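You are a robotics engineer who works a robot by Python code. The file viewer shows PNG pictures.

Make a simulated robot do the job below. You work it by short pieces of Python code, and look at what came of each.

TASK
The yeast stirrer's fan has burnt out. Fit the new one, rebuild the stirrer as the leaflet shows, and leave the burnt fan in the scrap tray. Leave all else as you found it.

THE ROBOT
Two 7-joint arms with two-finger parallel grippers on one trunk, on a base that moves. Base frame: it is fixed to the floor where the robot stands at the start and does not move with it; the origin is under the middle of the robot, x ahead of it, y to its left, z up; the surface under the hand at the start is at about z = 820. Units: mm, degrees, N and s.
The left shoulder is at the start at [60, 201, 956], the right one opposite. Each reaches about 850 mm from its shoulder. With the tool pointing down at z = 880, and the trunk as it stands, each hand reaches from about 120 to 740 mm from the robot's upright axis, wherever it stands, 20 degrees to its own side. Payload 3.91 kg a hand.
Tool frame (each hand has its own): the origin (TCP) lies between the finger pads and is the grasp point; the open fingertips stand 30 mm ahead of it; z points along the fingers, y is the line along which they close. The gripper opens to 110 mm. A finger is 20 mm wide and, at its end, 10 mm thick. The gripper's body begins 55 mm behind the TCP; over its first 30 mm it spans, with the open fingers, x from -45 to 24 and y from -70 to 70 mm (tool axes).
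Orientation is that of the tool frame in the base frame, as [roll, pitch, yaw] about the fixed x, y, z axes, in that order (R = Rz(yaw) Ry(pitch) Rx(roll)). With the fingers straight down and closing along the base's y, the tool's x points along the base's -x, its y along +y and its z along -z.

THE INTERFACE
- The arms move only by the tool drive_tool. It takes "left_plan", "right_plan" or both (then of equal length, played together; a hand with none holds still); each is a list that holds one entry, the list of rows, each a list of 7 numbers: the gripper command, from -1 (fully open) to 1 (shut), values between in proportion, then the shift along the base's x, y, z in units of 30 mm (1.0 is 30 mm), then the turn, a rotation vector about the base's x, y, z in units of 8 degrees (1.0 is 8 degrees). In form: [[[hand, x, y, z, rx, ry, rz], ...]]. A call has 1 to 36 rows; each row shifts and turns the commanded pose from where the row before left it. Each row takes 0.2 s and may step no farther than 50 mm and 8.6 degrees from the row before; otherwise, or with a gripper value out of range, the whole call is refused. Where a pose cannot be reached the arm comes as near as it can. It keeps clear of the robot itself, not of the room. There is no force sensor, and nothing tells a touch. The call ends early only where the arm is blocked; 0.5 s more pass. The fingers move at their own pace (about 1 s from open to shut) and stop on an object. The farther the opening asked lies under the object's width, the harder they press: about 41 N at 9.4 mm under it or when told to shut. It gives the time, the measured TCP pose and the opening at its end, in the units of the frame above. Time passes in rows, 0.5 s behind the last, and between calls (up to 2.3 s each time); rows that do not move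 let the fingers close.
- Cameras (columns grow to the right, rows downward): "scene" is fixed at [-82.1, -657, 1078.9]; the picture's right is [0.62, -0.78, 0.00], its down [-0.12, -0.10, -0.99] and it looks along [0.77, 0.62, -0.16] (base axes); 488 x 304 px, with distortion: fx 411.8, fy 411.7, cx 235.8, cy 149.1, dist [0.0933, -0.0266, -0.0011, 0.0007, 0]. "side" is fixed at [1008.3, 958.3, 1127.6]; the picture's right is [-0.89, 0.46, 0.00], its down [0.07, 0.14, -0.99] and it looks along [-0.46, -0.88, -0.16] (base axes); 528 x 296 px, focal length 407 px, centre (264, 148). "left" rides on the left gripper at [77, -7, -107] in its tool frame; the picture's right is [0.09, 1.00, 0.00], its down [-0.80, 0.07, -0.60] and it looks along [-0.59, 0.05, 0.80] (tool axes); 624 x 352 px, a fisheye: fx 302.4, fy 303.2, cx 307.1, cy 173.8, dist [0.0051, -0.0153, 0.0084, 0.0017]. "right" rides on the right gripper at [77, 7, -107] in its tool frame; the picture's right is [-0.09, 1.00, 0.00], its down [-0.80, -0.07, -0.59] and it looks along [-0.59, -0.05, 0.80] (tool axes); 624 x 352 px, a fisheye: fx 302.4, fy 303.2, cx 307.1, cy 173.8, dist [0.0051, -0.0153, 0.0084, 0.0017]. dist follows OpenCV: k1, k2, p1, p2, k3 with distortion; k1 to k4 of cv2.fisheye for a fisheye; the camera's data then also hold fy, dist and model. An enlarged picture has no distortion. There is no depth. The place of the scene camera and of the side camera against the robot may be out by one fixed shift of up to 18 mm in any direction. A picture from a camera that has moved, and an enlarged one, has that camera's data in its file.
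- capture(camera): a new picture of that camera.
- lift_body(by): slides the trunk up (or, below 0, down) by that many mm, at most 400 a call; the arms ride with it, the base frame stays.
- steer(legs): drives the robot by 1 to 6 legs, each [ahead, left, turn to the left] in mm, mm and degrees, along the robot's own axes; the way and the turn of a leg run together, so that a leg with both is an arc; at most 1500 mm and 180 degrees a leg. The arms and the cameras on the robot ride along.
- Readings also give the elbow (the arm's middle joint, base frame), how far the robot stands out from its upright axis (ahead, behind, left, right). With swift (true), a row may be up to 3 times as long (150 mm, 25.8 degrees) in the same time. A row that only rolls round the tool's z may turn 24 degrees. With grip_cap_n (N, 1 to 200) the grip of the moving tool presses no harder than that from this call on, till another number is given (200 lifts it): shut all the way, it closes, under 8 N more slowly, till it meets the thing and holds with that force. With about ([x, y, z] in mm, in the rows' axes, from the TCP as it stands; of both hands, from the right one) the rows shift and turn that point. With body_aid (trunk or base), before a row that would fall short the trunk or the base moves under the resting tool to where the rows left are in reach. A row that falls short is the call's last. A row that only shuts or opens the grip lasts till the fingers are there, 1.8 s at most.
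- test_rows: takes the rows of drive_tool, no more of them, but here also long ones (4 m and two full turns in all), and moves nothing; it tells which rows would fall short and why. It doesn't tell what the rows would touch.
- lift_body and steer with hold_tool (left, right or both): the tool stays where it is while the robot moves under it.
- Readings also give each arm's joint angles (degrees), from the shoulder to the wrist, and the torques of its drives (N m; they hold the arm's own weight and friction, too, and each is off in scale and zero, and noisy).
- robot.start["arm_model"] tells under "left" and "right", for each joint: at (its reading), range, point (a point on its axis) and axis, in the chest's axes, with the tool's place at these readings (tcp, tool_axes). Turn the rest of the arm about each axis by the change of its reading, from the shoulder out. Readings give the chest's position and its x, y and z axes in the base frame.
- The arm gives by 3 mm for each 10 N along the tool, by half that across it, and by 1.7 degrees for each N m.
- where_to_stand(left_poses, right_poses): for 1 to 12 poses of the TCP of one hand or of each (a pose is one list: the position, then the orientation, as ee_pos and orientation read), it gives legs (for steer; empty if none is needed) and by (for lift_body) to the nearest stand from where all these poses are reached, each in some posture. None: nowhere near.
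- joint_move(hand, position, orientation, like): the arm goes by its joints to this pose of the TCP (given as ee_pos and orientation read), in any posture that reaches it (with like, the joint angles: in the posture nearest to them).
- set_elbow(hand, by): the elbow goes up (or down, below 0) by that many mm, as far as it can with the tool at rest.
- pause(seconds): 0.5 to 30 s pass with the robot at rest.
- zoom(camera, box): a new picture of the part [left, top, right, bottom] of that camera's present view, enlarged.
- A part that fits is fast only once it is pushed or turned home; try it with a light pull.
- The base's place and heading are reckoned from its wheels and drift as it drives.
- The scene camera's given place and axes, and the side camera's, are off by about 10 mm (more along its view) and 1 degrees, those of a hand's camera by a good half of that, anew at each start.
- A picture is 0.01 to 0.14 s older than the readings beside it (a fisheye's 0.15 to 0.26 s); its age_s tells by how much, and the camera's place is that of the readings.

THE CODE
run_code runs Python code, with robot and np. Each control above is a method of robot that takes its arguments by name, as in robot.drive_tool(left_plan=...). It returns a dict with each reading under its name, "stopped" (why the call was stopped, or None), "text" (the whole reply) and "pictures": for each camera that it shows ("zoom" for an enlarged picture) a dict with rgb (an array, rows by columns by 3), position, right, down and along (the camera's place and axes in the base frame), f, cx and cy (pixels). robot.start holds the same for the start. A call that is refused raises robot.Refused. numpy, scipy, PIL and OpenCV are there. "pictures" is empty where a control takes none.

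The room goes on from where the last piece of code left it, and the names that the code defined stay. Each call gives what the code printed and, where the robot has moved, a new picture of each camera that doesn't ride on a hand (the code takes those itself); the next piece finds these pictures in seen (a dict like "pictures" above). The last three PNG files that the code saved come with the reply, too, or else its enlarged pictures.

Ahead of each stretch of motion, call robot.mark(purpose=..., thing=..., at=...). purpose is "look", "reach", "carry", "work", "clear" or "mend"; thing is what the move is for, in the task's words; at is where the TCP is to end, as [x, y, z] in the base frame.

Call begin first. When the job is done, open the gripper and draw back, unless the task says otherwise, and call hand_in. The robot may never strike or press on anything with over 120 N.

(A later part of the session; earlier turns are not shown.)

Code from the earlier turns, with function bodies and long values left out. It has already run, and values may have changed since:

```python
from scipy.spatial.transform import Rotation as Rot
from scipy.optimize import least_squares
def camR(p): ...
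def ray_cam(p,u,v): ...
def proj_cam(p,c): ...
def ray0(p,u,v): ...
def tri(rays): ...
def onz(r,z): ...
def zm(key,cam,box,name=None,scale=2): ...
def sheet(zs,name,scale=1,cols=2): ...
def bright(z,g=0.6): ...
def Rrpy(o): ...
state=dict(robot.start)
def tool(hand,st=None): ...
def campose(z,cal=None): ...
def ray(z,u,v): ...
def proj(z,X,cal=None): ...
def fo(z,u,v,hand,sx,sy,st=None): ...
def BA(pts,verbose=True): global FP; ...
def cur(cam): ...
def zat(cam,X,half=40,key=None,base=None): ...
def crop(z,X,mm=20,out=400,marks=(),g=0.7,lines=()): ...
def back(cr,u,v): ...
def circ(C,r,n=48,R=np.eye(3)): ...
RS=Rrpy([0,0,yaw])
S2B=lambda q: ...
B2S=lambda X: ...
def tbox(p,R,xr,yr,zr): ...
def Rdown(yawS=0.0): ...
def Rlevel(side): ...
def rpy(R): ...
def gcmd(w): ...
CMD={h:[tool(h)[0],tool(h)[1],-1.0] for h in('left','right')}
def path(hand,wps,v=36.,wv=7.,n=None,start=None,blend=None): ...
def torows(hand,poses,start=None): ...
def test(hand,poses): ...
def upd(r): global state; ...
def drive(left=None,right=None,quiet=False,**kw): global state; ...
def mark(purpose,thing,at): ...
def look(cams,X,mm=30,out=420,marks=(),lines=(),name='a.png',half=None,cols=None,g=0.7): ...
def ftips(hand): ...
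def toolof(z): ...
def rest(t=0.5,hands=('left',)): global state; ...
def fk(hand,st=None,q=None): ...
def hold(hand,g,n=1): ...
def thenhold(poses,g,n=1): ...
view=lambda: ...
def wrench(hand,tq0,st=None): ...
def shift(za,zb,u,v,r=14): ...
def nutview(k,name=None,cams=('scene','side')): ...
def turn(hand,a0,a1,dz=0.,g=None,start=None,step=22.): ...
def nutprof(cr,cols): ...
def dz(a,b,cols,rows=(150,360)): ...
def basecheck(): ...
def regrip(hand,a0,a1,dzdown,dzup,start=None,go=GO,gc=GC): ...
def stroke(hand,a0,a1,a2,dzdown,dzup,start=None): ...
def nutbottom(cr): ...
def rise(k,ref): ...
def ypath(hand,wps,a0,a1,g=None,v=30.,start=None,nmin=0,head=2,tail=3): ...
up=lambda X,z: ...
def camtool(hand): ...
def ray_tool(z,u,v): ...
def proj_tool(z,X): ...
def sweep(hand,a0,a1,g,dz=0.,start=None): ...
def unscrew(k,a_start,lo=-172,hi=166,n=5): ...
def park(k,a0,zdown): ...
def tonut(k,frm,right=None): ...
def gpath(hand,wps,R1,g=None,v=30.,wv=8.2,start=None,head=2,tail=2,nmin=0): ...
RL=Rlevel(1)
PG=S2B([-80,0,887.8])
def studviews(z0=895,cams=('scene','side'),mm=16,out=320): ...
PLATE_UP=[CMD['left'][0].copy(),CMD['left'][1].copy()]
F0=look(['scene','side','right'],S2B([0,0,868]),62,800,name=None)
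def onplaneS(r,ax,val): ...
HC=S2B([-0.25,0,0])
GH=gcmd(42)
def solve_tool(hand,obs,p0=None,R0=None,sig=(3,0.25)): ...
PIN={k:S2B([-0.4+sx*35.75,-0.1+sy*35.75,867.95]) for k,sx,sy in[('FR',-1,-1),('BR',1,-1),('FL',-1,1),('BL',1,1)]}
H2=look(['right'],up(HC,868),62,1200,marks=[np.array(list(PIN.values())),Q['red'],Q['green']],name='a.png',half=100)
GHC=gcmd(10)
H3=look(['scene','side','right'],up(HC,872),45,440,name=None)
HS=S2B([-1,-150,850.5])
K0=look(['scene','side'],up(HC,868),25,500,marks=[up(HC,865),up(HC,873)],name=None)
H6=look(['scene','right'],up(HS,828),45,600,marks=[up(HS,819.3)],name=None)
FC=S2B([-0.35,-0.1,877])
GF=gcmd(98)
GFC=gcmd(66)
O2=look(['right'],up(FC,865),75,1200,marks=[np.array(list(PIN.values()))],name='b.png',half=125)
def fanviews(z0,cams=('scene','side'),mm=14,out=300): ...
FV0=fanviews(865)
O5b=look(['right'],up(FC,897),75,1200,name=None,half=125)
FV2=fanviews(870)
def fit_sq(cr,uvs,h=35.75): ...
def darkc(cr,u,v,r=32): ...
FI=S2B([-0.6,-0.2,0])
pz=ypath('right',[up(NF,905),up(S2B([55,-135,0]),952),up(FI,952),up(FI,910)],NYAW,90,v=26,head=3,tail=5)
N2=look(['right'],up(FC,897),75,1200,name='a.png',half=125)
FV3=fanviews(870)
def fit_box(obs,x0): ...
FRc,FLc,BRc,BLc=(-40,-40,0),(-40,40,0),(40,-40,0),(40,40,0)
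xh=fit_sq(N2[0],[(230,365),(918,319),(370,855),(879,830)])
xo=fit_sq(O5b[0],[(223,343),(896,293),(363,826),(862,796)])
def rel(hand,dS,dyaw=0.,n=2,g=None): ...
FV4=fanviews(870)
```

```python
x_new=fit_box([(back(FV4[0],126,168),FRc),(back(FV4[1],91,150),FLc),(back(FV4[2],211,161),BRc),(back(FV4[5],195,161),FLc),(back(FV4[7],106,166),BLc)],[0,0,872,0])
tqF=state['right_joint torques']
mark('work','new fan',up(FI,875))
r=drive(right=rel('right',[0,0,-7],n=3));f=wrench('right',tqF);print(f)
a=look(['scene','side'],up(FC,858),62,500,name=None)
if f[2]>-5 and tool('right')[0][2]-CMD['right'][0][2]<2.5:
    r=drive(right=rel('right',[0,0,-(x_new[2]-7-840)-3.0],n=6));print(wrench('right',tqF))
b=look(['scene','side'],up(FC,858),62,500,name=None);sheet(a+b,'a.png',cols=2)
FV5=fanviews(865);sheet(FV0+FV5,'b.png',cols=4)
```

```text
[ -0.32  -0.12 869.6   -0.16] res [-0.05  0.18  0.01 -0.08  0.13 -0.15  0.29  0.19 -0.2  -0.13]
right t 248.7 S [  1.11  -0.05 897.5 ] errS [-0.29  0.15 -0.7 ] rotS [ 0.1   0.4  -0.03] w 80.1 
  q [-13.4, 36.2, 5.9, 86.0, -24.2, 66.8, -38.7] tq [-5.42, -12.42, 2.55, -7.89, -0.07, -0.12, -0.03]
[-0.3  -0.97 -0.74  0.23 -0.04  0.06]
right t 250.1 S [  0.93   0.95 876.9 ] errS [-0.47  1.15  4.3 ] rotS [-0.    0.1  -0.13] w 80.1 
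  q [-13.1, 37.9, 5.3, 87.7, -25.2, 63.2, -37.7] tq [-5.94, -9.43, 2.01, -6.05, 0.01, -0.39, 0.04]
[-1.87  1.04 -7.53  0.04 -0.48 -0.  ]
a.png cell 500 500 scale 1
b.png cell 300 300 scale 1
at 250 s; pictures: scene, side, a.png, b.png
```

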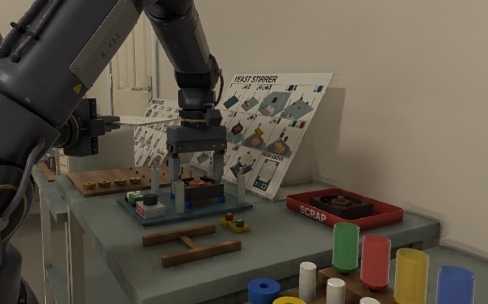

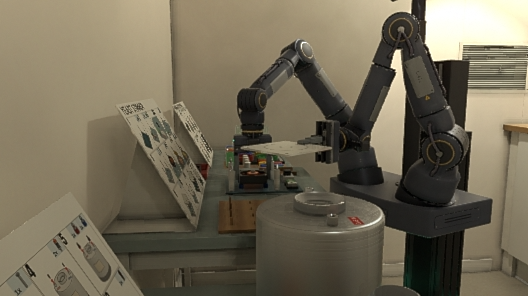

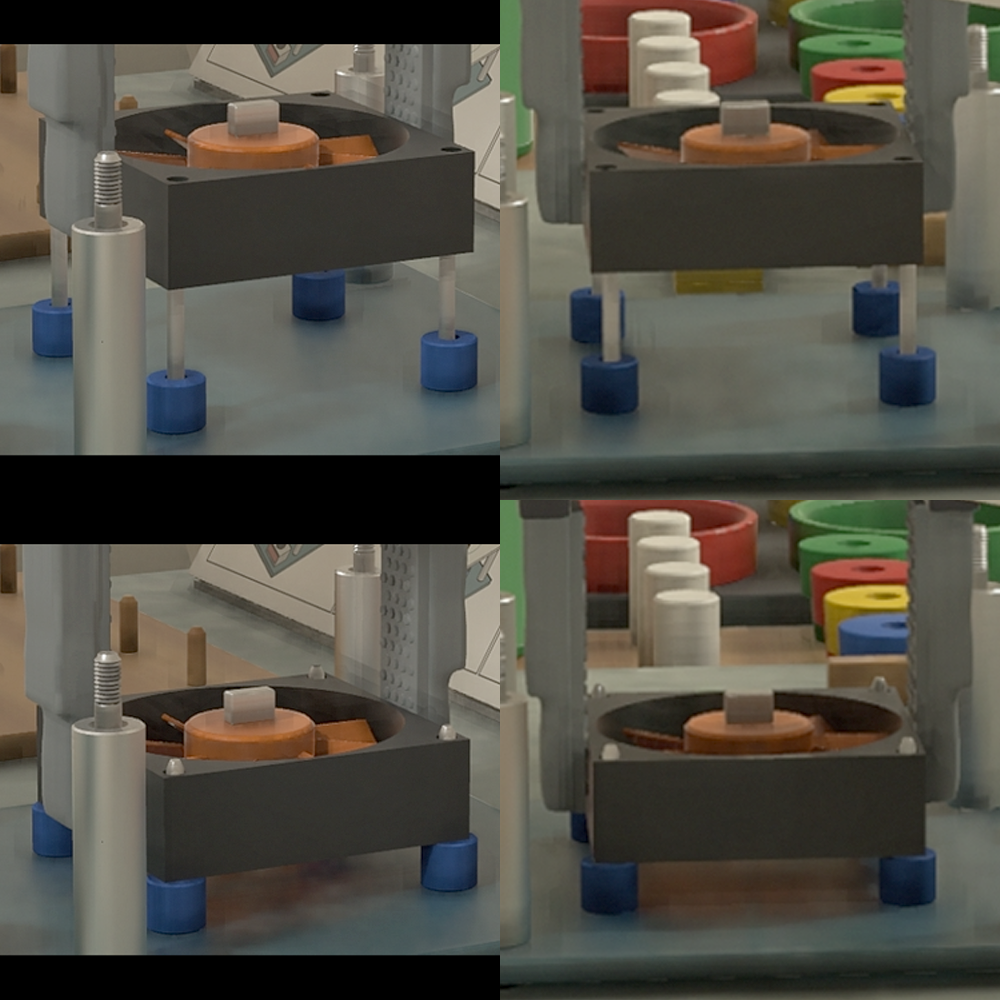

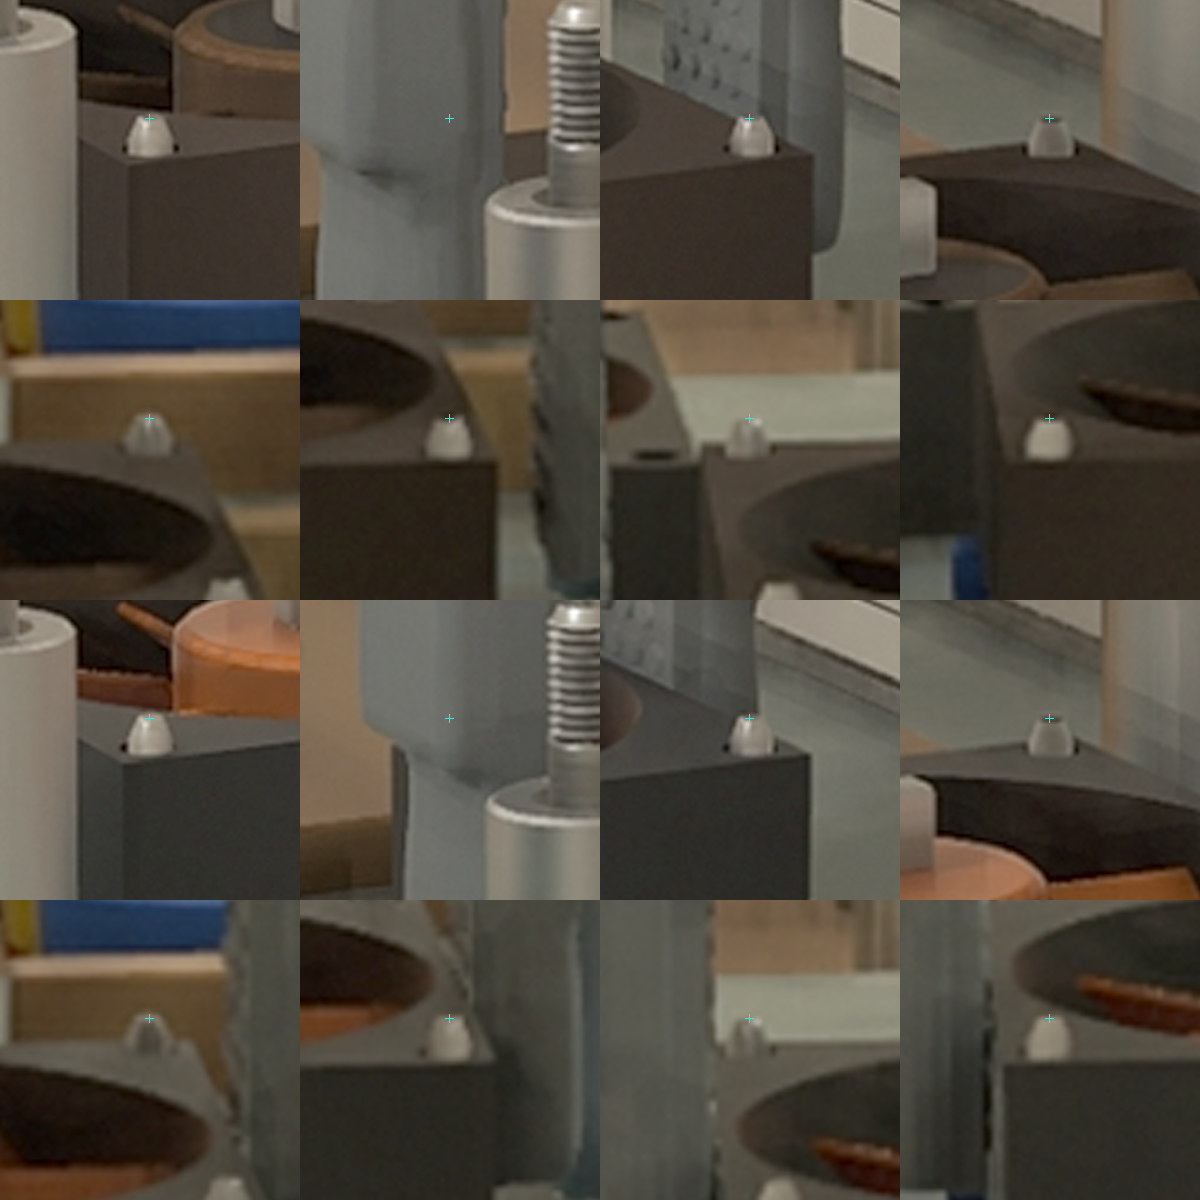

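```python
zseat=CMD['right'][0][2]+3.4
r=drive(right=rel('right',[0,0,-4],n=2));print(wrench('right',tqF))
FV6=fanviews(865)
r=drive(right=rel('right',[0,0,zseat+1.6-CMD['right'][0][2]],n=3));print(wrench('right',tqF))
FV7=fanviews(865);sheet([FV6[i] for i in(0,2,5,7)]+[FV7[i] for i in(0,2,5,7)],'b.png',cols=4)
```

```text
right t 250.6 S [  1.02   0.99 876.9 ] errS [-0.38  1.19  8.3 ] rotS [-0.    0.1  -0.13] w 80.1 
  q [-13.0, 37.9, 5.3, 87.7, -25.2, 63.2, -37.8] tq [-3.5, -6.61, 0.7, -4.38, -0.28, -0.46, -0.04]
[ -0.27  -0.92 -15.31   0.33  -0.4    0.08]
right t 251.7 S [  1.54   0.76 876.4 ] errS [ 0.14  0.96 -1.2 ] rotS [-0.    0.4   0.07] w 80.1 
  q [-12.9, 37.8, 5.4, 87.5, -24.9, 63.7, -38.2] tq [-6.76, -12.68, 2.4, -8.48, -0.09, -0.28, 0.08]
[-0.19  1.15  0.45 -0.15 -0.2  -0.05]
b.png cell 300 300 scale 1
at 252 s; pictures: scene, side, b.png
```

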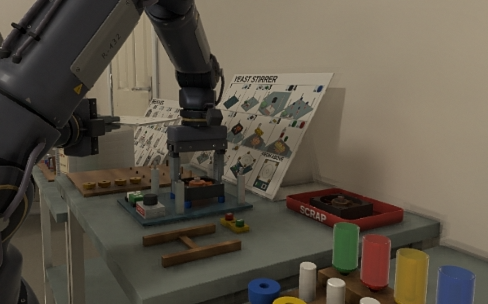

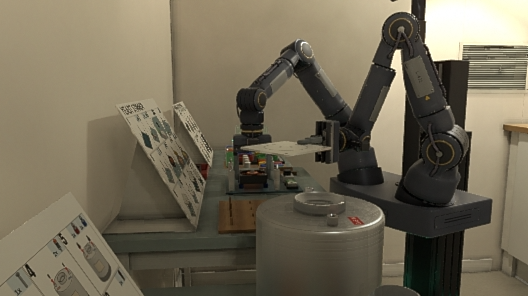

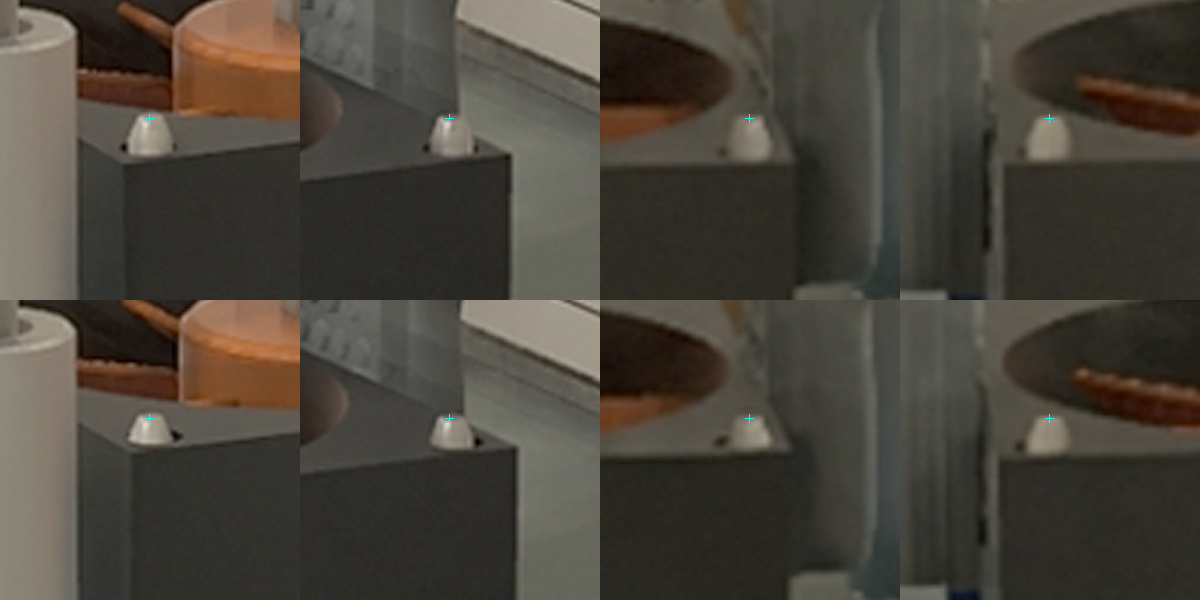

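```python
r=drive(right=rel('right',[-0.6,0,zseat-14-CMD['right'][0][2]],n=5));print(wrench('right',tqF))
FV6=fanviews(865)
r=drive(right=rel('right',[0,0,zseat+1.6-CMD['right'][0][2]],n=4));print(wrench('right',tqF))
FV7=fanviews(865);sheet([FV0[i] for i in(0,2,5,7)]+[FV6[i] for i in(0,2,5,7)]+[FV7[i] for i in(0,2,5,7)],'b.png',cols=4)
```

```text
right t 252.8 S [  1.15  -0.14 876.5 ] errS [ 0.35  0.06 14.5 ] rotS [-0.    0.1  -0.03] w 80.1 
  q [-13.0, 38.2, 5.3, 87.4, -25.2, 63.3, -37.9] tq [-3.36, -0.52, 1.25, 0.38, 0.53, -1.39, 0.0]
[ -5.76   1.21 -30.67   1.13  -1.31   0.06]
right t 254.1 S [  2.43   1.23 878.7 ] errS [1.63 1.43 1.1 ] rotS [-0.1   0.2   0.07] w 80.1 
  q [-13.1, 37.7, 5.4, 87.5, -25.1, 63.7, -38.1] tq [-7.09, -12.63, 2.95, -8.93, 0.08, -0.51, 0.11]
[ 0.4   2.73  0.74 -0.17 -0.08 -0.08]
b.png cell 300 300 scale 1
at 254 s; pictures: scene, side, b.png
```

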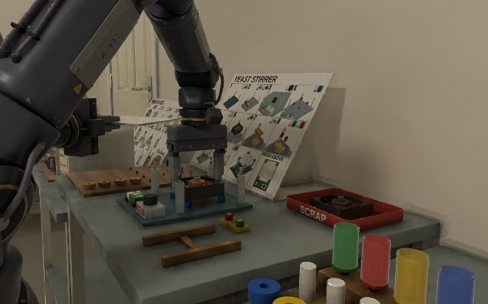

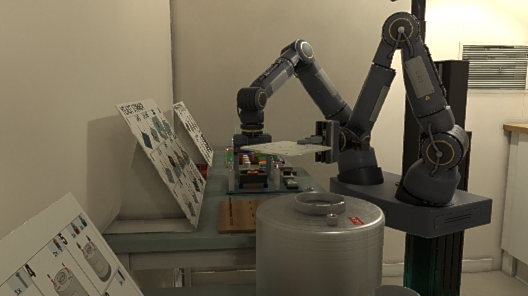

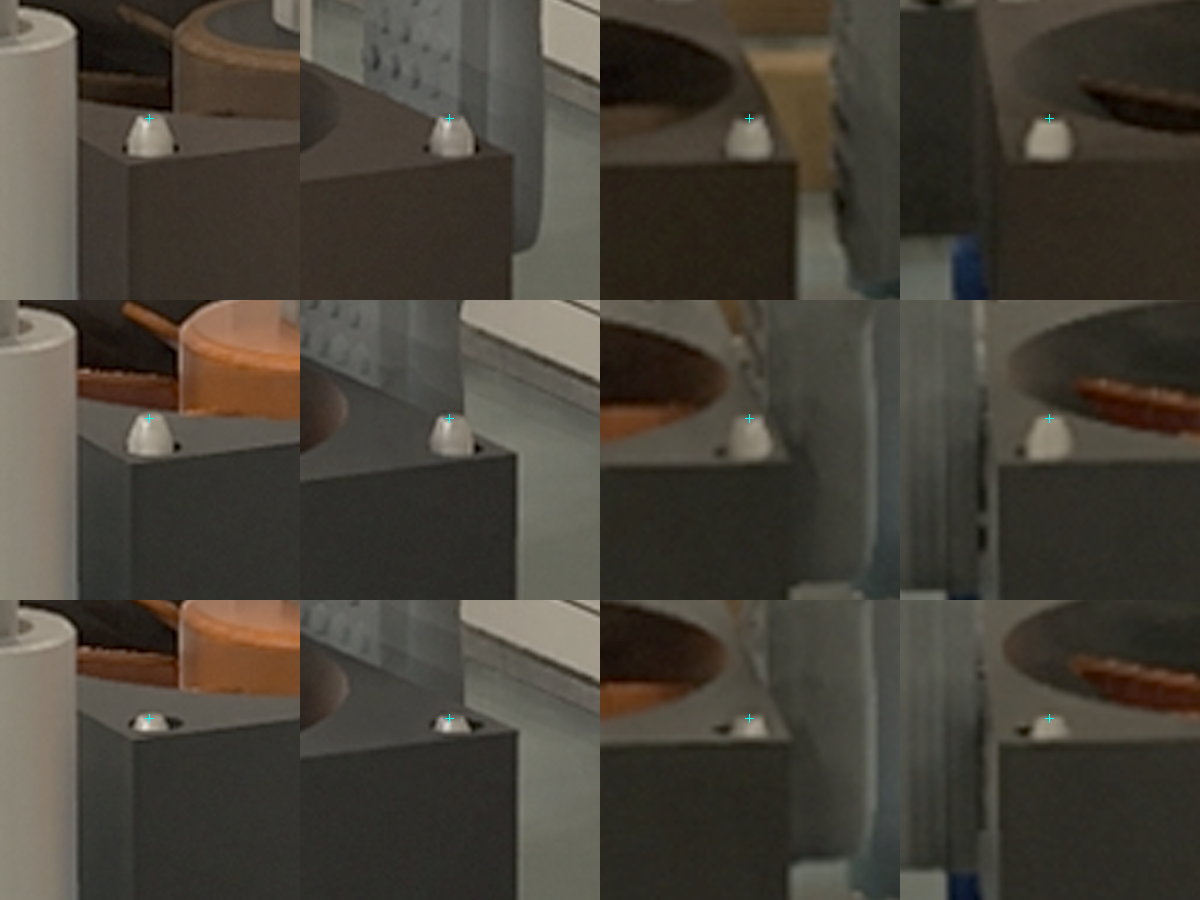

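```python
pz=rel('right',[-0.7,-0.2,-3.6],n=2);pz=thenhold(pz,GFC);pz=thenhold(pz,GF)
r=drive(right=pz)
FV8=fanviews(865);K1=look(['scene','side'],up(HC,868),25,500,marks=[up(HC,865),up(HC,873)],name=None)
N3=look(['right'],up(FC,865),75,1200,name='a.png',half=125)
sheet(K0+K1,'c.png',cols=2);sheet([FV8[i] for i in(0,2,5,7)],'b.png',cols=4)
```

```text
right t 255.1 S [ -0.54   1.12 874.3 ] errS [-0.64  1.52  0.3 ] rotS [-0.    0.2  -0.03] w 98.0 
  q [-13.1, 37.9, 5.3, 88.1, -25.2, 62.9, -37.7] tq [-5.93, -12.25, 2.39, -7.4, -0.02, -0.11, 0.0]
a.png cell 1200 1200 scale 1
c.png cell 500 500 scale 1
b.png cell 300 300 scale 1
at 255 s; pictures: scene, side, a.png, c.png, b.png
```

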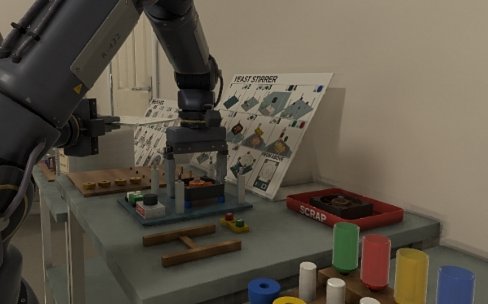

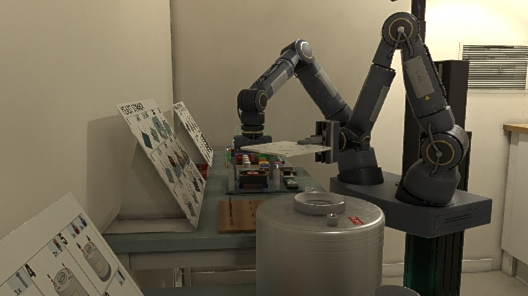

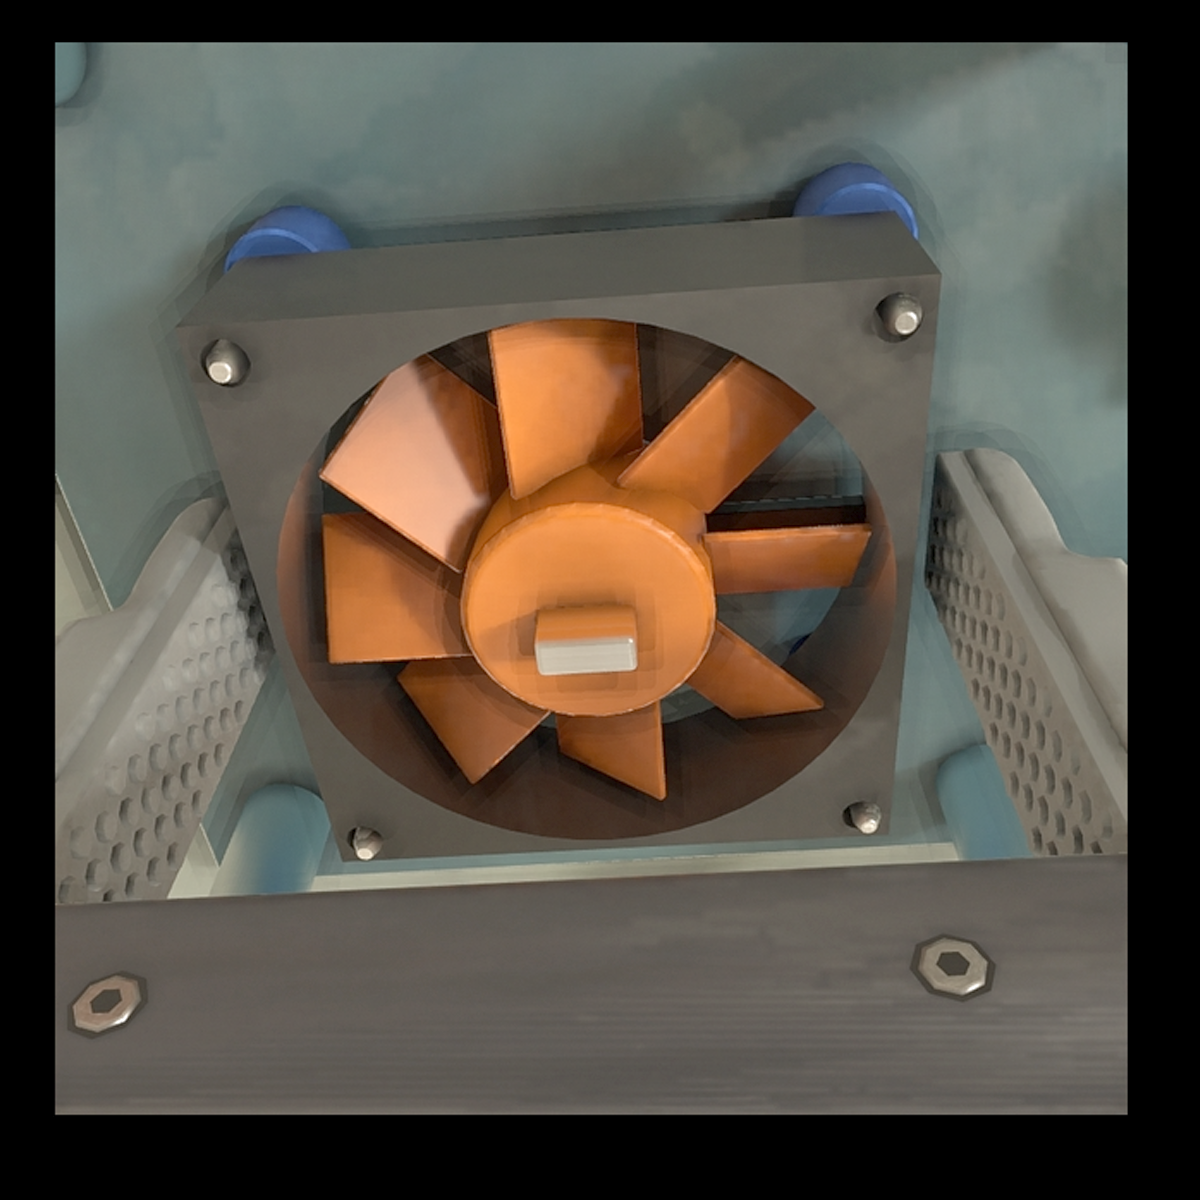

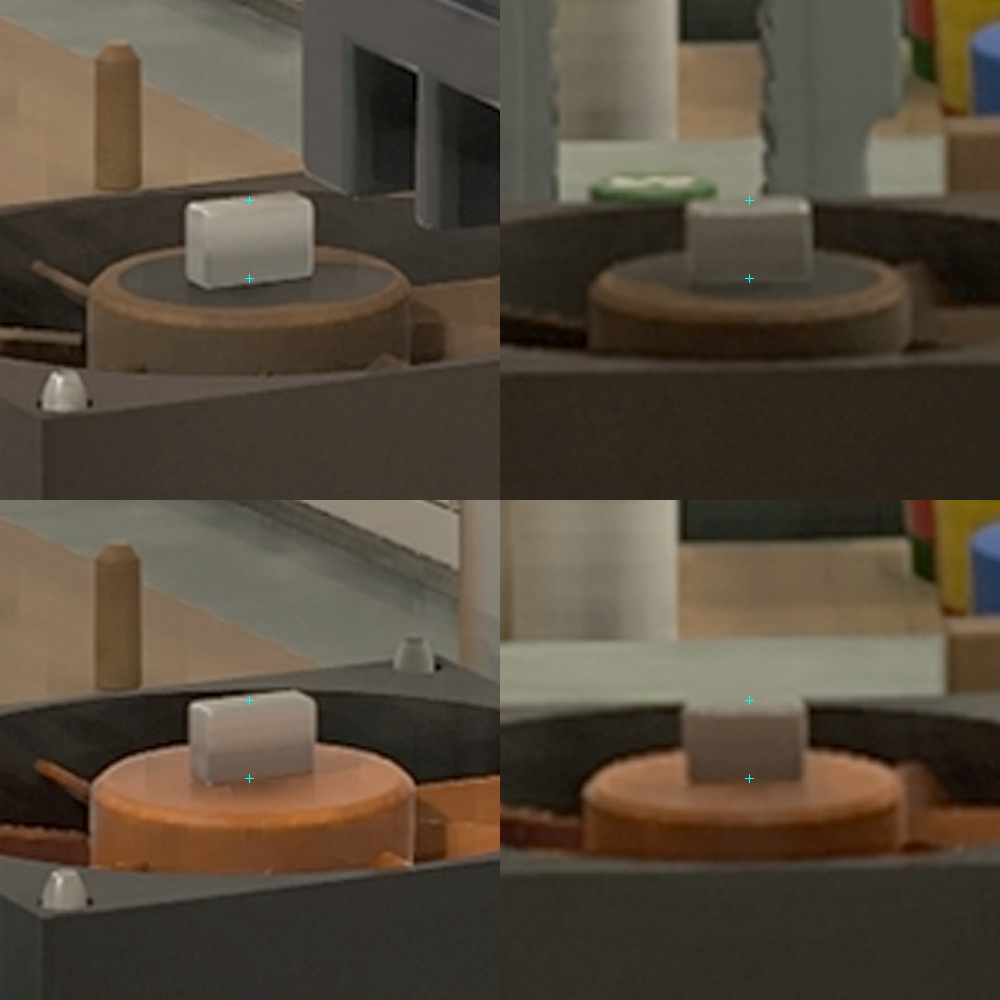

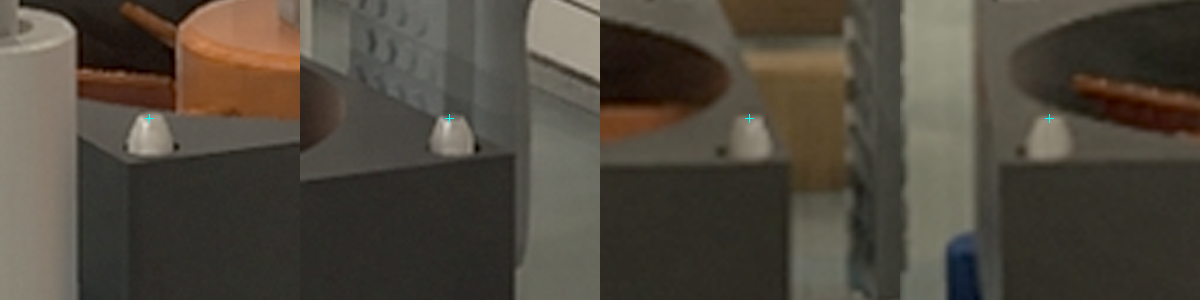

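```python
def keypos(c,pins,uv):
    p,R=solve_tool('right',[(back(c,*u),PIN[k]) for k,u in zip(['BR','FR','BL','FL'],pins)],p0=up(FC,876),R0=Rdown(90),sig=(5,0.4))
    t,d=ray_tool(*back(c,*uv));return B2S(onz((p+R@t,R@d),872.8))
k_old=keypos(O2[0],[(221,349),(913,297),(364,840),(874,811)],(594,637));k_new=keypos(N3[0],[(219,370),(906,322),(363,851),(869,825)],(587,655));print(k_old,k_new)
HS2=S2B([0.1,-149.4,851.5]);GH3=gcmd(38)
mark('reach','magnet holder',HS2)
pz=ypath('right',[up(FI,925),up(HS2,925),HS2],0,0,v=26)
pz=[(p,R,GF if i<3 else GH3) for i,(p,R,g) in enumerate(pz)]
print([(B2S(p).round(),round(g,2)) for p,R,g in pz])
r=drive(right=pz)
H7=look(['scene','right'],up(HS,828),45,600,marks=[up(HS,819.3)],name=None);sheet(H6+H7,'a.png',cols=2)
```

```text
tool vs CMD (S) [0.67 1.67 2.6 ] rot vs reading [ 0.08  0.16 -0.14] res mm [-0.   -0.03 -0.01 -0.03  0.06 -0.03 -0.06  0.1 ]
tool vs CMD (S) [-0.87  0.68  0.46] rot vs reading [0.16 0.04 0.04] res mm [-0.   -0.04 -0.   -0.09  0.15  0.04 -0.14  0.1 ]
[ -0.53   0.11 872.8 ] [ -0.17   0.13 872.8 ]
[(array([  0.,  -0., 879.]), -0.78), (array([ -0.,  -0., 890.]), -0.78), (array([ -0.,  -0., 905.]), -0.78), (array([ -1.,  -6., 921.]), 0.31), (array([ -0., -26., 925.]), 0.31), (array([ -0., -49., 925.]), 0.31), (array([ -0., -74., 925.]), 0.31), (array([ -0., -98., 925.]), 0.31), (array([  -0., -123.,  925.]), 0.31), (array([   0., -145.,  921.]), 0.31), (array([   0., -149.,  901.]), 0.31), (array([   0., -149.,  882.]), 0.31), (array([   0., -149.,  867.]), 0.31), (array([   0., -149.,  857.]), 0.31), (array([   0., -149.,  852.]), 0.31)]
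right t 258.6 S [  -0.07 -149.61  851.4 ] errS [-0.17 -0.21 -0.1 ] rotS [ 0.1   0.2  -0.13] w 37.5 
  q [2.0, 24.9, 1.2, 103.9, -25.6, 53.7, -53.6] tq [-5.3, -9.68, 2.21, -6.89, -0.05, -0.11, 0.0]
a.png cell 600 600 scale 1
at 259 s; pictures: scene, side, a.png
```

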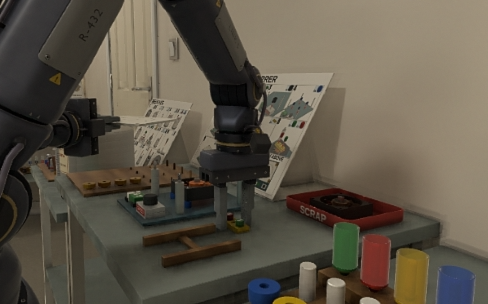

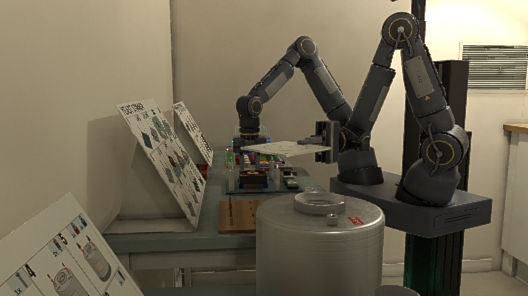

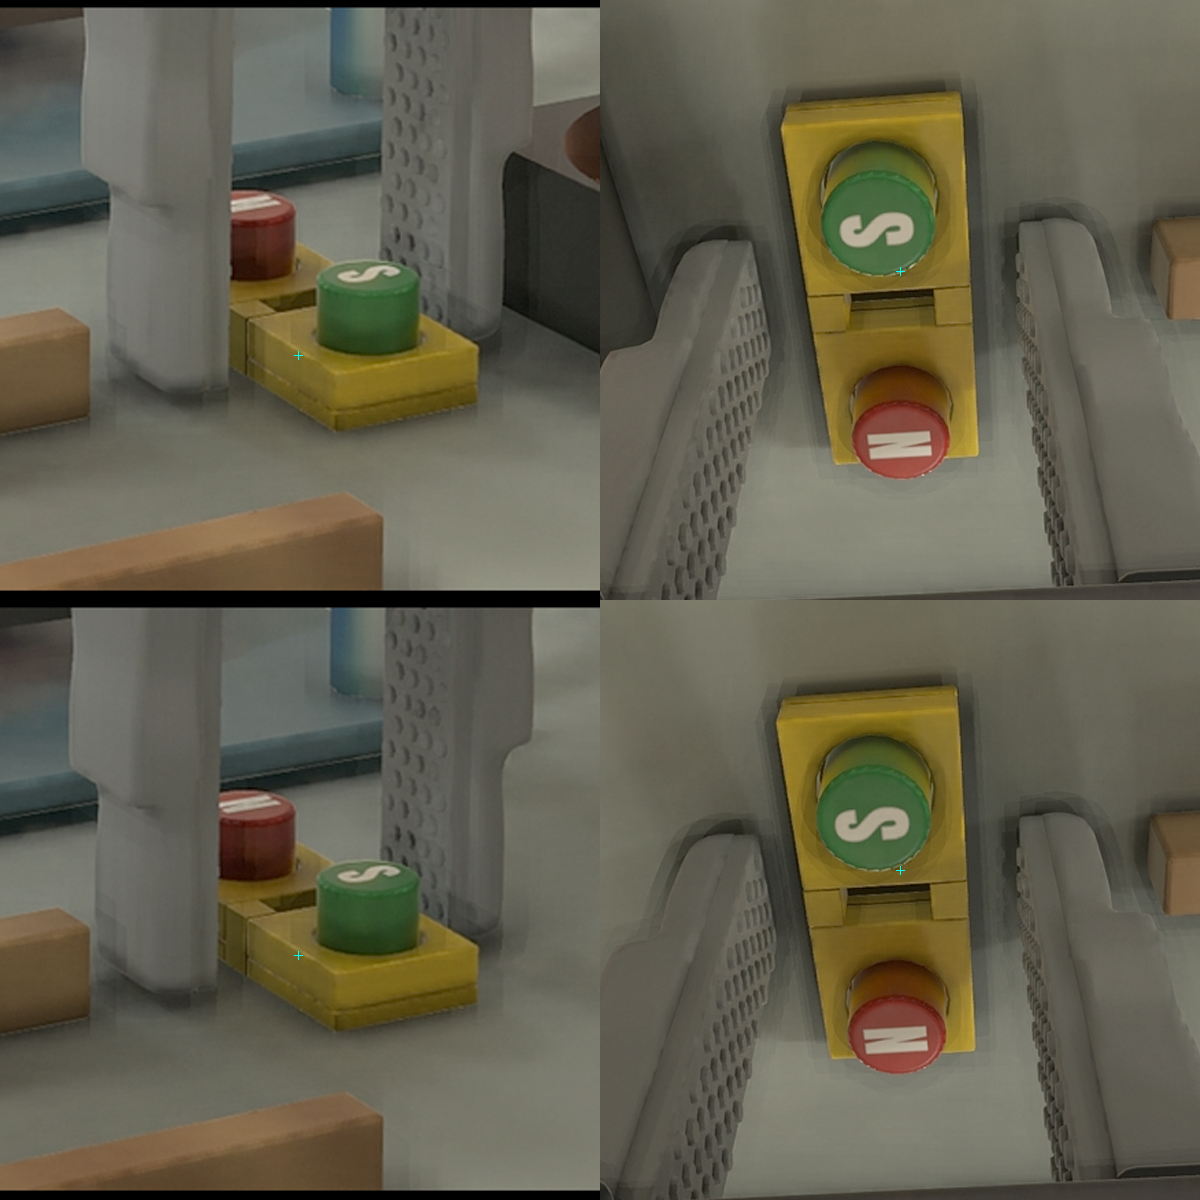

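```python
r=drive(right=hold('right',GHC))
HI=S2B([1.3,0.1,0])
mark('carry','magnet holder',up(HI,896.5))
r=drive(right=ypath('right',[up(HS2,924),up(HI,924),up(HI,906.5)],0,0,v=22));tqH=state['right_joint torques']
H8=look(['scene','side'],up(HC,876),36,640,marks=[S2B([-0.1,0.1,872.8])],name='a.png')
H8b=look(['right'],up(HC,880),62,1200,marks=[np.array(list(PIN.values()))],name='b.png',half=105)
```

```text
right t 259.3 S [   0.1  -149.22  851.4 ] errS [-0.    0.18 -0.1 ] rotS [ 0.2   0.2  -0.13] w 23.6 
  q [2.0, 25.0, 1.2, 103.8, -25.5, 53.8, -53.6] tq [-5.17, -10.25, 2.36, -6.95, -0.01, 0.01, -0.02]
right t 263.0 S [  1.06   1.43 907.1 ] errS [-0.24  1.33  0.6 ] rotS [ 0.1   0.2  -0.13] w 23.4 
  q [-13.7, 35.7, 6.2, 85.2, -24.2, 68.0, -38.6] tq [-5.61, -11.49, 2.65, -8.07, -0.01, -0.07, -0.04]
a.png cell 640 640 scale 1
b.png cell 1200 1200 scale 1
at 263 s; pictures: scene, side, a.png, b.png
```

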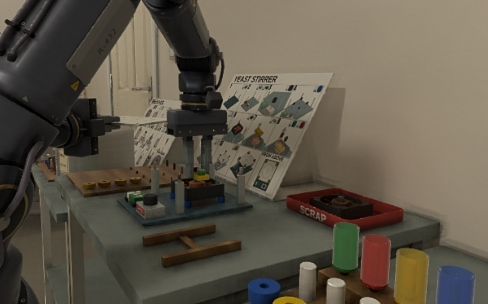

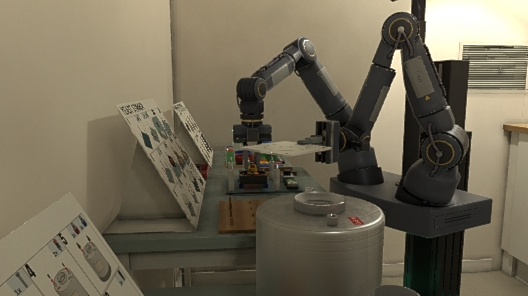

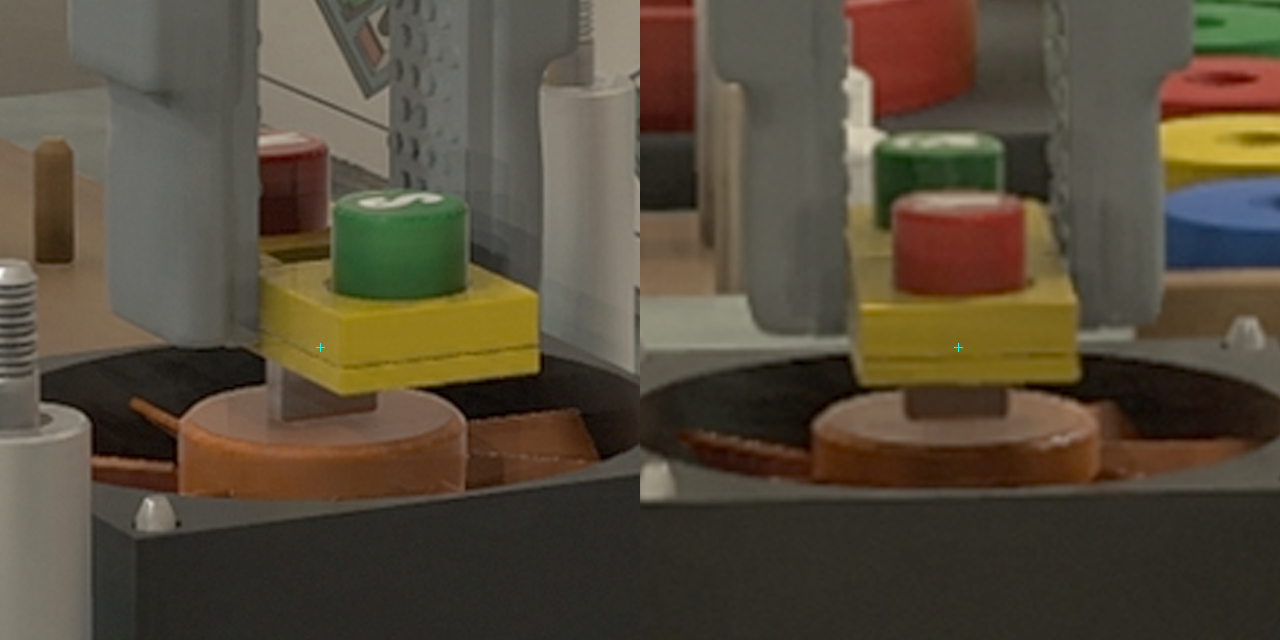

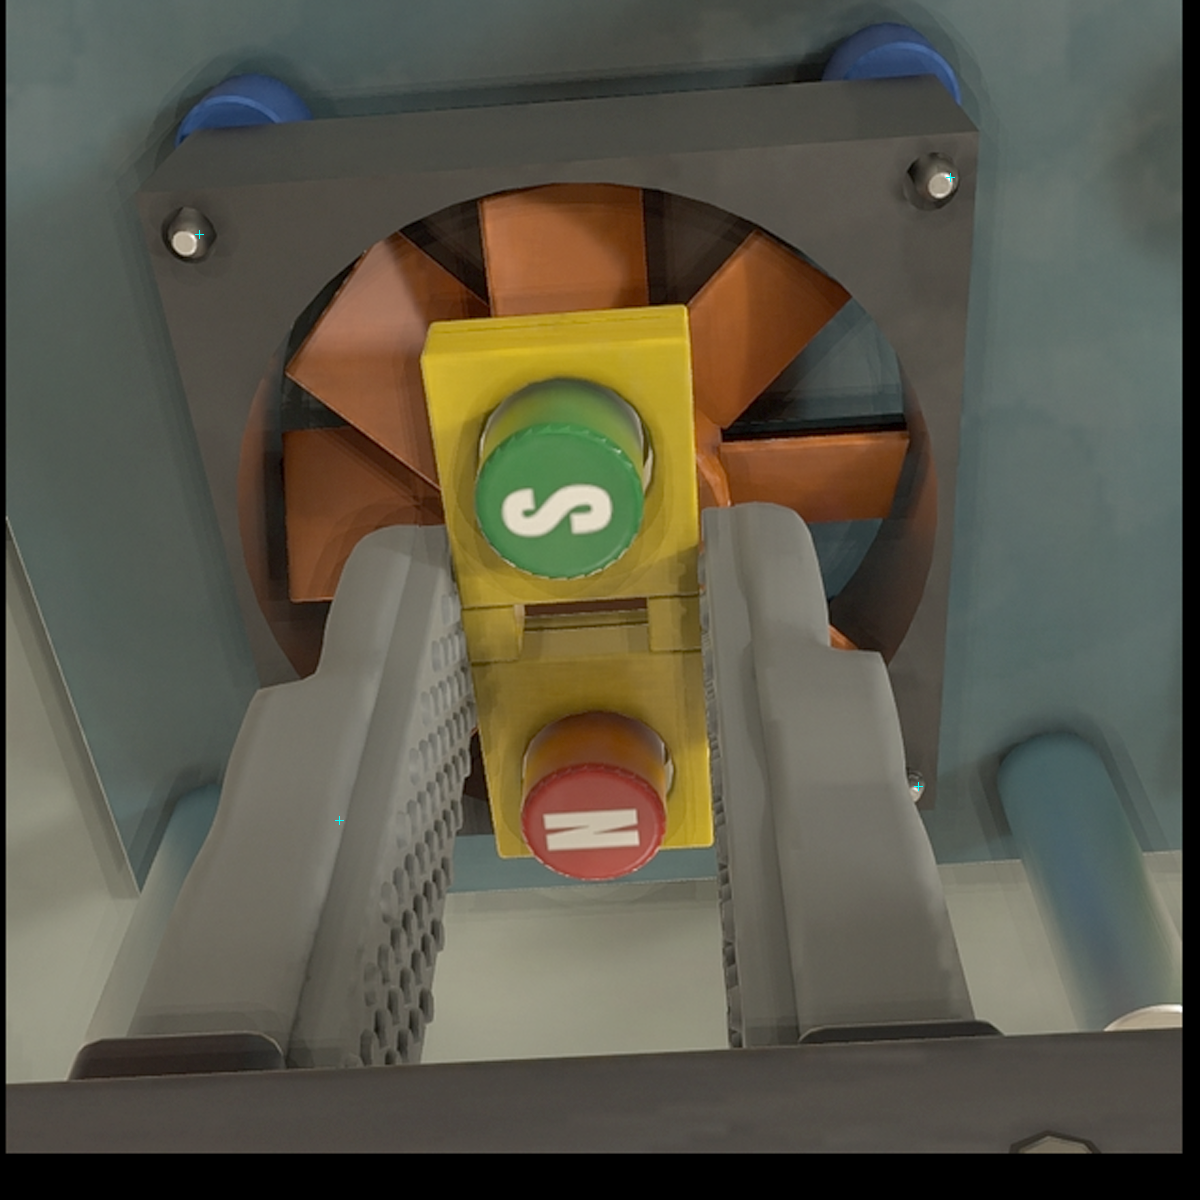

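```python
hx,hy=12,28.5
a,b=H8
xh1=fit_box([(back(a,344,318),(-hx,-hy,0)),(back(a,538,291),(hx,-hy,0)),(back(a,344,396),(-hx,-hy,-9)),(back(a,539,372),(hx,-hy,-9)),(back(b,436,299),(-hx,hy,0)),(back(b,221,305),(hx,hy,0)),(back(b,440,379),(-hx,hy,-9)),(back(b,222,384),(hx,hy,-9))],[0,0,884,0])
a,b=F0[0],F0[1]
xh0=fit_box([(back(a,408,413),(-hx,-hy,0)),(back(a,553,393),(hx,-hy,0)),(back(a,408,469),(-hx,-hy,-9)),(back(a,553,451),(hx,-hy,-9)),(back(b,494,399),(-hx,hy,0)),(back(b,336,403),(hx,hy,0)),(back(b,495,456),(-hx,hy,-9)),(back(b,336,460),(hx,hy,-9))],[0,0,874,0])
def fit_rect(cr,uvs,hx,hy):
    loc=np.array([[hx,-hy,0],[hx,hy,0],[-hx,-hy,0],[-hx,hy,0]]);ob=np.array([back(cr,*uv)[1:] for uv in uvs]);z=cr['z']
    f=lambda x:((proj_tool(z,loc@Rrpy([0,0,x[3]]).T+x[:3])-ob)*150/z['f']).ravel()
    s=least_squares(f,[0,0,15,0]);print('in tool',s.x,'res',np.round(s.fun,2));return s.x
c=H8b[0];xt=fit_rect(c,[(421,356),(692,338),(497,858),(712,845)],28.5,12)
p,R=solve_tool('right',[(back(c,184,242),PIN['BR']),(back(c,940,184),PIN['FR'])],R0=Rrpy(state['right_orientation']))
for zt in(xh1[2],):
    t,d=ray_tool(*back(c,583,628));print('slot now',B2S(onz((p+R@t,R@d),zt)),'tool',B2S(p), 'holder',B2S(p+R@xt[:3]))
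c=H2[0];xt0=fit_rect(c,[(416,356),(690,338),(499,883),(720,870)],28.5,12)
p,R=solve_tool('right',[(back(c,146,277),PIN['BR']),(back(c,953,214),PIN['FR'])],p0=up(HC,914.4),R0=Rrpy([0,0,0])@Rrpy(state['right_orientation']))
t,d=ray_tool(*back(c,583,638));print('slot before',B2S(onz((p+R@t,R@d),xh0[2])),'holder',B2S(p+R@xt0[:3]))
```

```text
[  0.74  -0.21 883.79   0.4 ] res [-0.22 -0.3   0.34  0.09 -0.2   0.08  0.21  0.01  0.33  0.05 -0.04 -0.1  -0.07  0.1  -0.09  0.08]
[ -0.18   0.06 873.93   0.42] res [ 0.02 -0.27 -0.02  0.03  0.04  0.19 -0.05  0.05  0.06 -0.07 -0.03 -0.14 -0.06  0.13  0.03  0.08]
in tool [ 1.68  0.1  21.55  0.4 ] res [-0.08  0.    0.04  0.06 -0.07 -0.15  0.13  0.07]
tool vs CMD (S) [-1.04  0.9  -0.16] rot vs reading [ 0.    0.01 -0.03] res mm [ 0.01 -0.02  0.    0.02]
slot now [  0.14  -0.03 883.79] tool [  0.26   1.   906.34] holder [  0.07  -0.64 884.78]
in tool [ 0.65 -2.39 38.37  0.14] res [-0.01  0.07  0.02 -0.03 -0.11 -0.05  0.09 -0.  ]
tool vs CMD (S) [-4.09 -0.26  7.05] rot vs reading [ 0.    0.03 -0.06] res mm [ 0.01 -0.04  0.    0.04]
slot before [ -0.39  -0.22 873.93] holder [ -0.55  -0.74 875.17]
at 263 s; pictures: none, as the robot has not moved
```

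```python
mark('work','magnet holder',up(HI,894))
r=drive(right=rel('right',[-0.3,0.2,-5.5],n=3));f=wrench('right',tqH);print(f)
a=look(['scene','side'],up(HC,872),36,500,name=None)
if f[2]>-4.5:
    r=drive(right=rel('right',[0,0,-4.3-5],n=4));print(wrench('right',tqH))
b=look(['scene','side'],up(HC,872),36,500,name=None)
sheet(a+b+[crop(H3[i]['z'],up(HC,872),36,500) for i in(0,1)],'a.png',cols=2)
```

```text
right t 263.8 S [  1.54   1.3  902.4 ] errS [0.54 1.   1.4 ] rotS [ 0.1   0.2  -0.13] w 23.4 
  q [-13.6, 36.0, 6.1, 85.8, -24.3, 67.2, -38.4] tq [-5.5, -12.58, 2.64, -7.86, -0.04, -0.01, -0.01]
[-1.64 -2.05  1.3   0.33 -0.31 -0.03]
right t 264.7 S [  1.52   0.54 897.6 ] errS [0.52 0.24 5.9 ] rotS [ 0.3   0.1  -0.13] w 23.4 
  q [-13.4, 36.4, 6.0, 86.1, -24.4, 66.3, -38.4] tq [-3.25, -7.44, 1.07, -4.75, -0.28, -0.44, -0.05]
[ -0.86  -2.38 -12.04   0.58  -0.58   0.02]
a.png cell 500 500 scale 1
at 265 s; pictures: scene, side, a.png
```

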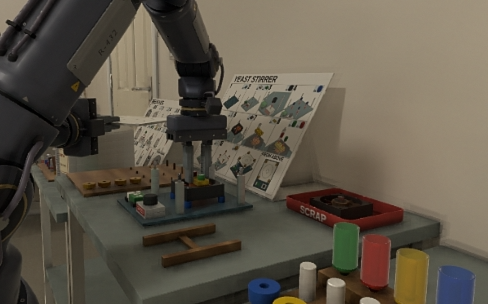

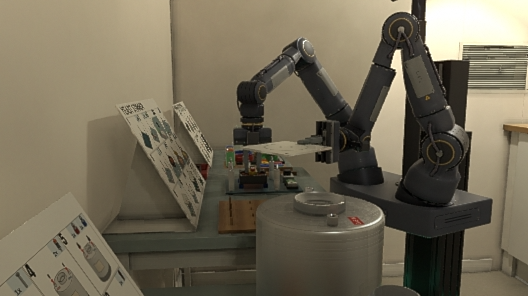

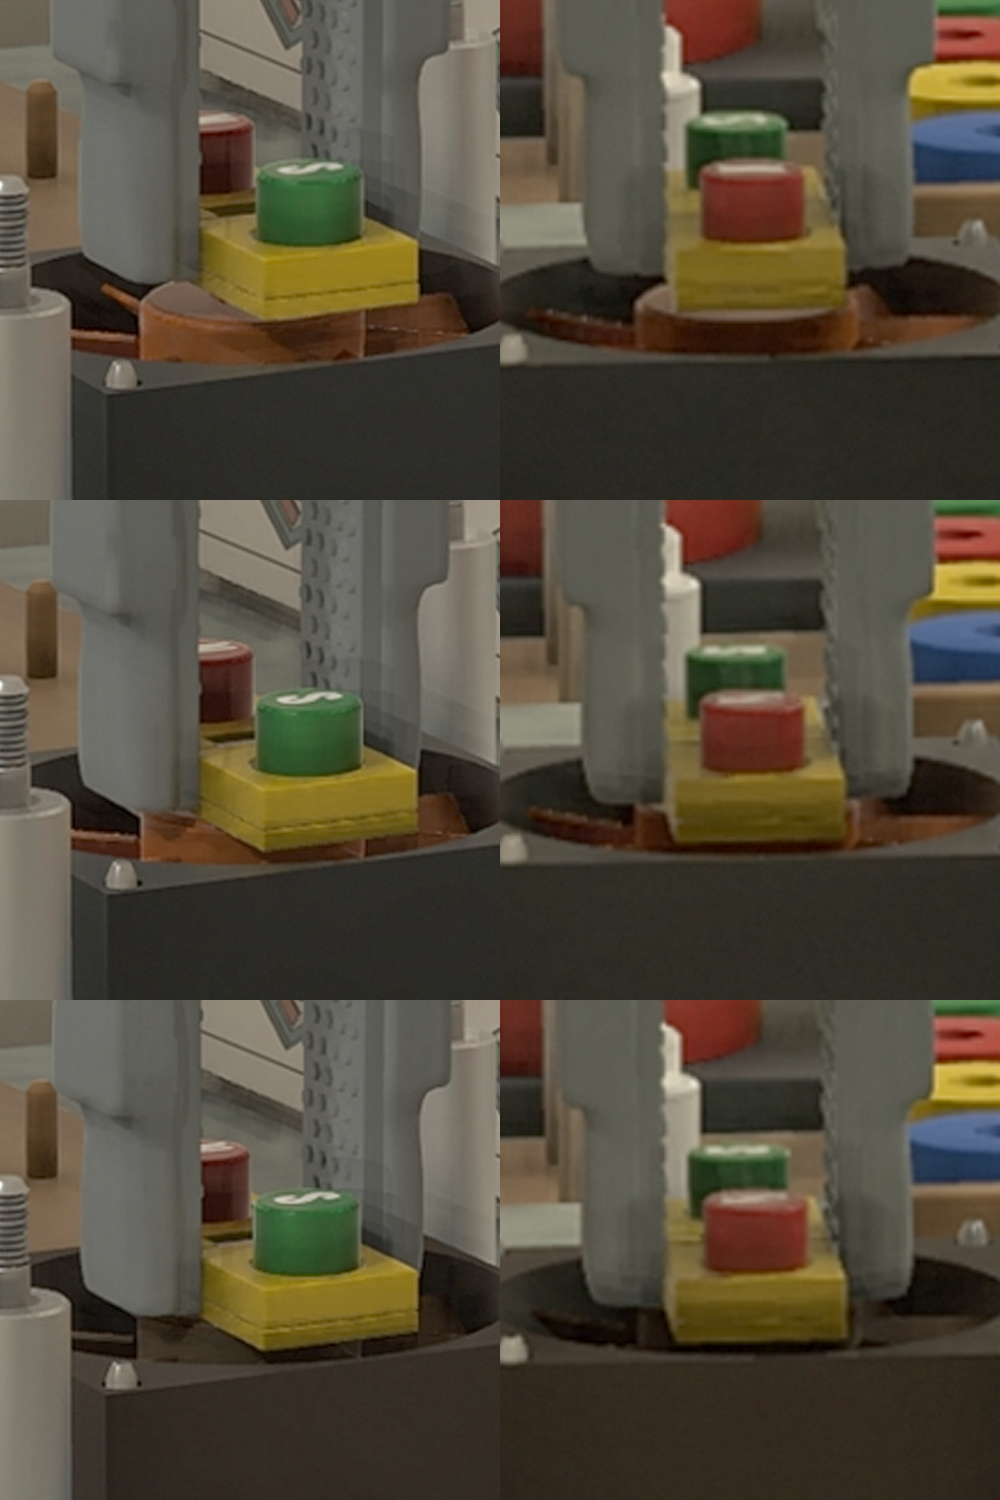

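```python
RPK=S2B([0,-280,1040])
mark('clear','magnet holder',RPK)
pz=rel('right',[0,0,4.2],n=1);pz=thenhold(pz,GH)
pz+=ypath('right',[up(HI,965),RPK],0,0,v=36,start=pz[-1])
r=drive(right=pz)
M1=look(['scene','side'],S2B([0,0,868]),62,640,name='a.png')
mark('carry','top plate',PG)
pz=gpath('left',[up(PG,948),PLATE_UP[0]],RL,v=26,wv=5,head=0,tail=4)
t=robot.test_rows(left_plan=[torows('left',pz)]);print(t['text'],len(pz))
print([(B2S(p).round(),round(float(np.degrees(Rot.from_matrix(R@RL.T).as_rotvec()[2])))) for p,R,g in pz])
```

```text
right t 268.8 S [   0.93 -279.15 1042.8 ] errS [0.93 0.85 2.8 ] rotS [ 0.3   0.2  -0.13] w 41.5 
  q [7.7, 5.2, -1.9, 86.0, -19.3, 85.8, -77.0] tq [-3.14, -7.47, 2.08, -8.64, -0.09, -0.1, -0.01]
a.png cell 640 640 scale 1
every row is in reach 13
[(array([-128.,  165.,  971.]), 33), (array([-125.,  154.,  970.]), 29), (array([-121.,  140.,  968.]), 25), (array([-116.,  122.,  965.]), 21), (array([-110.,  102.,  962.]), 16), (array([-103.,   80.,  959.]), 12), (array([-97.,  58., 956.]), 8), (array([-91.,  36., 953.]), 4), (array([-85.,  16., 950.]), 0), (array([-80.,   1., 940.]), 0), (array([-80.,  -0., 925.]), 0), (array([-80.,  -0., 914.]), 0), (array([-80.,  -0., 909.]), 0)]
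at 269 s; pictures: scene, side, a.png
```

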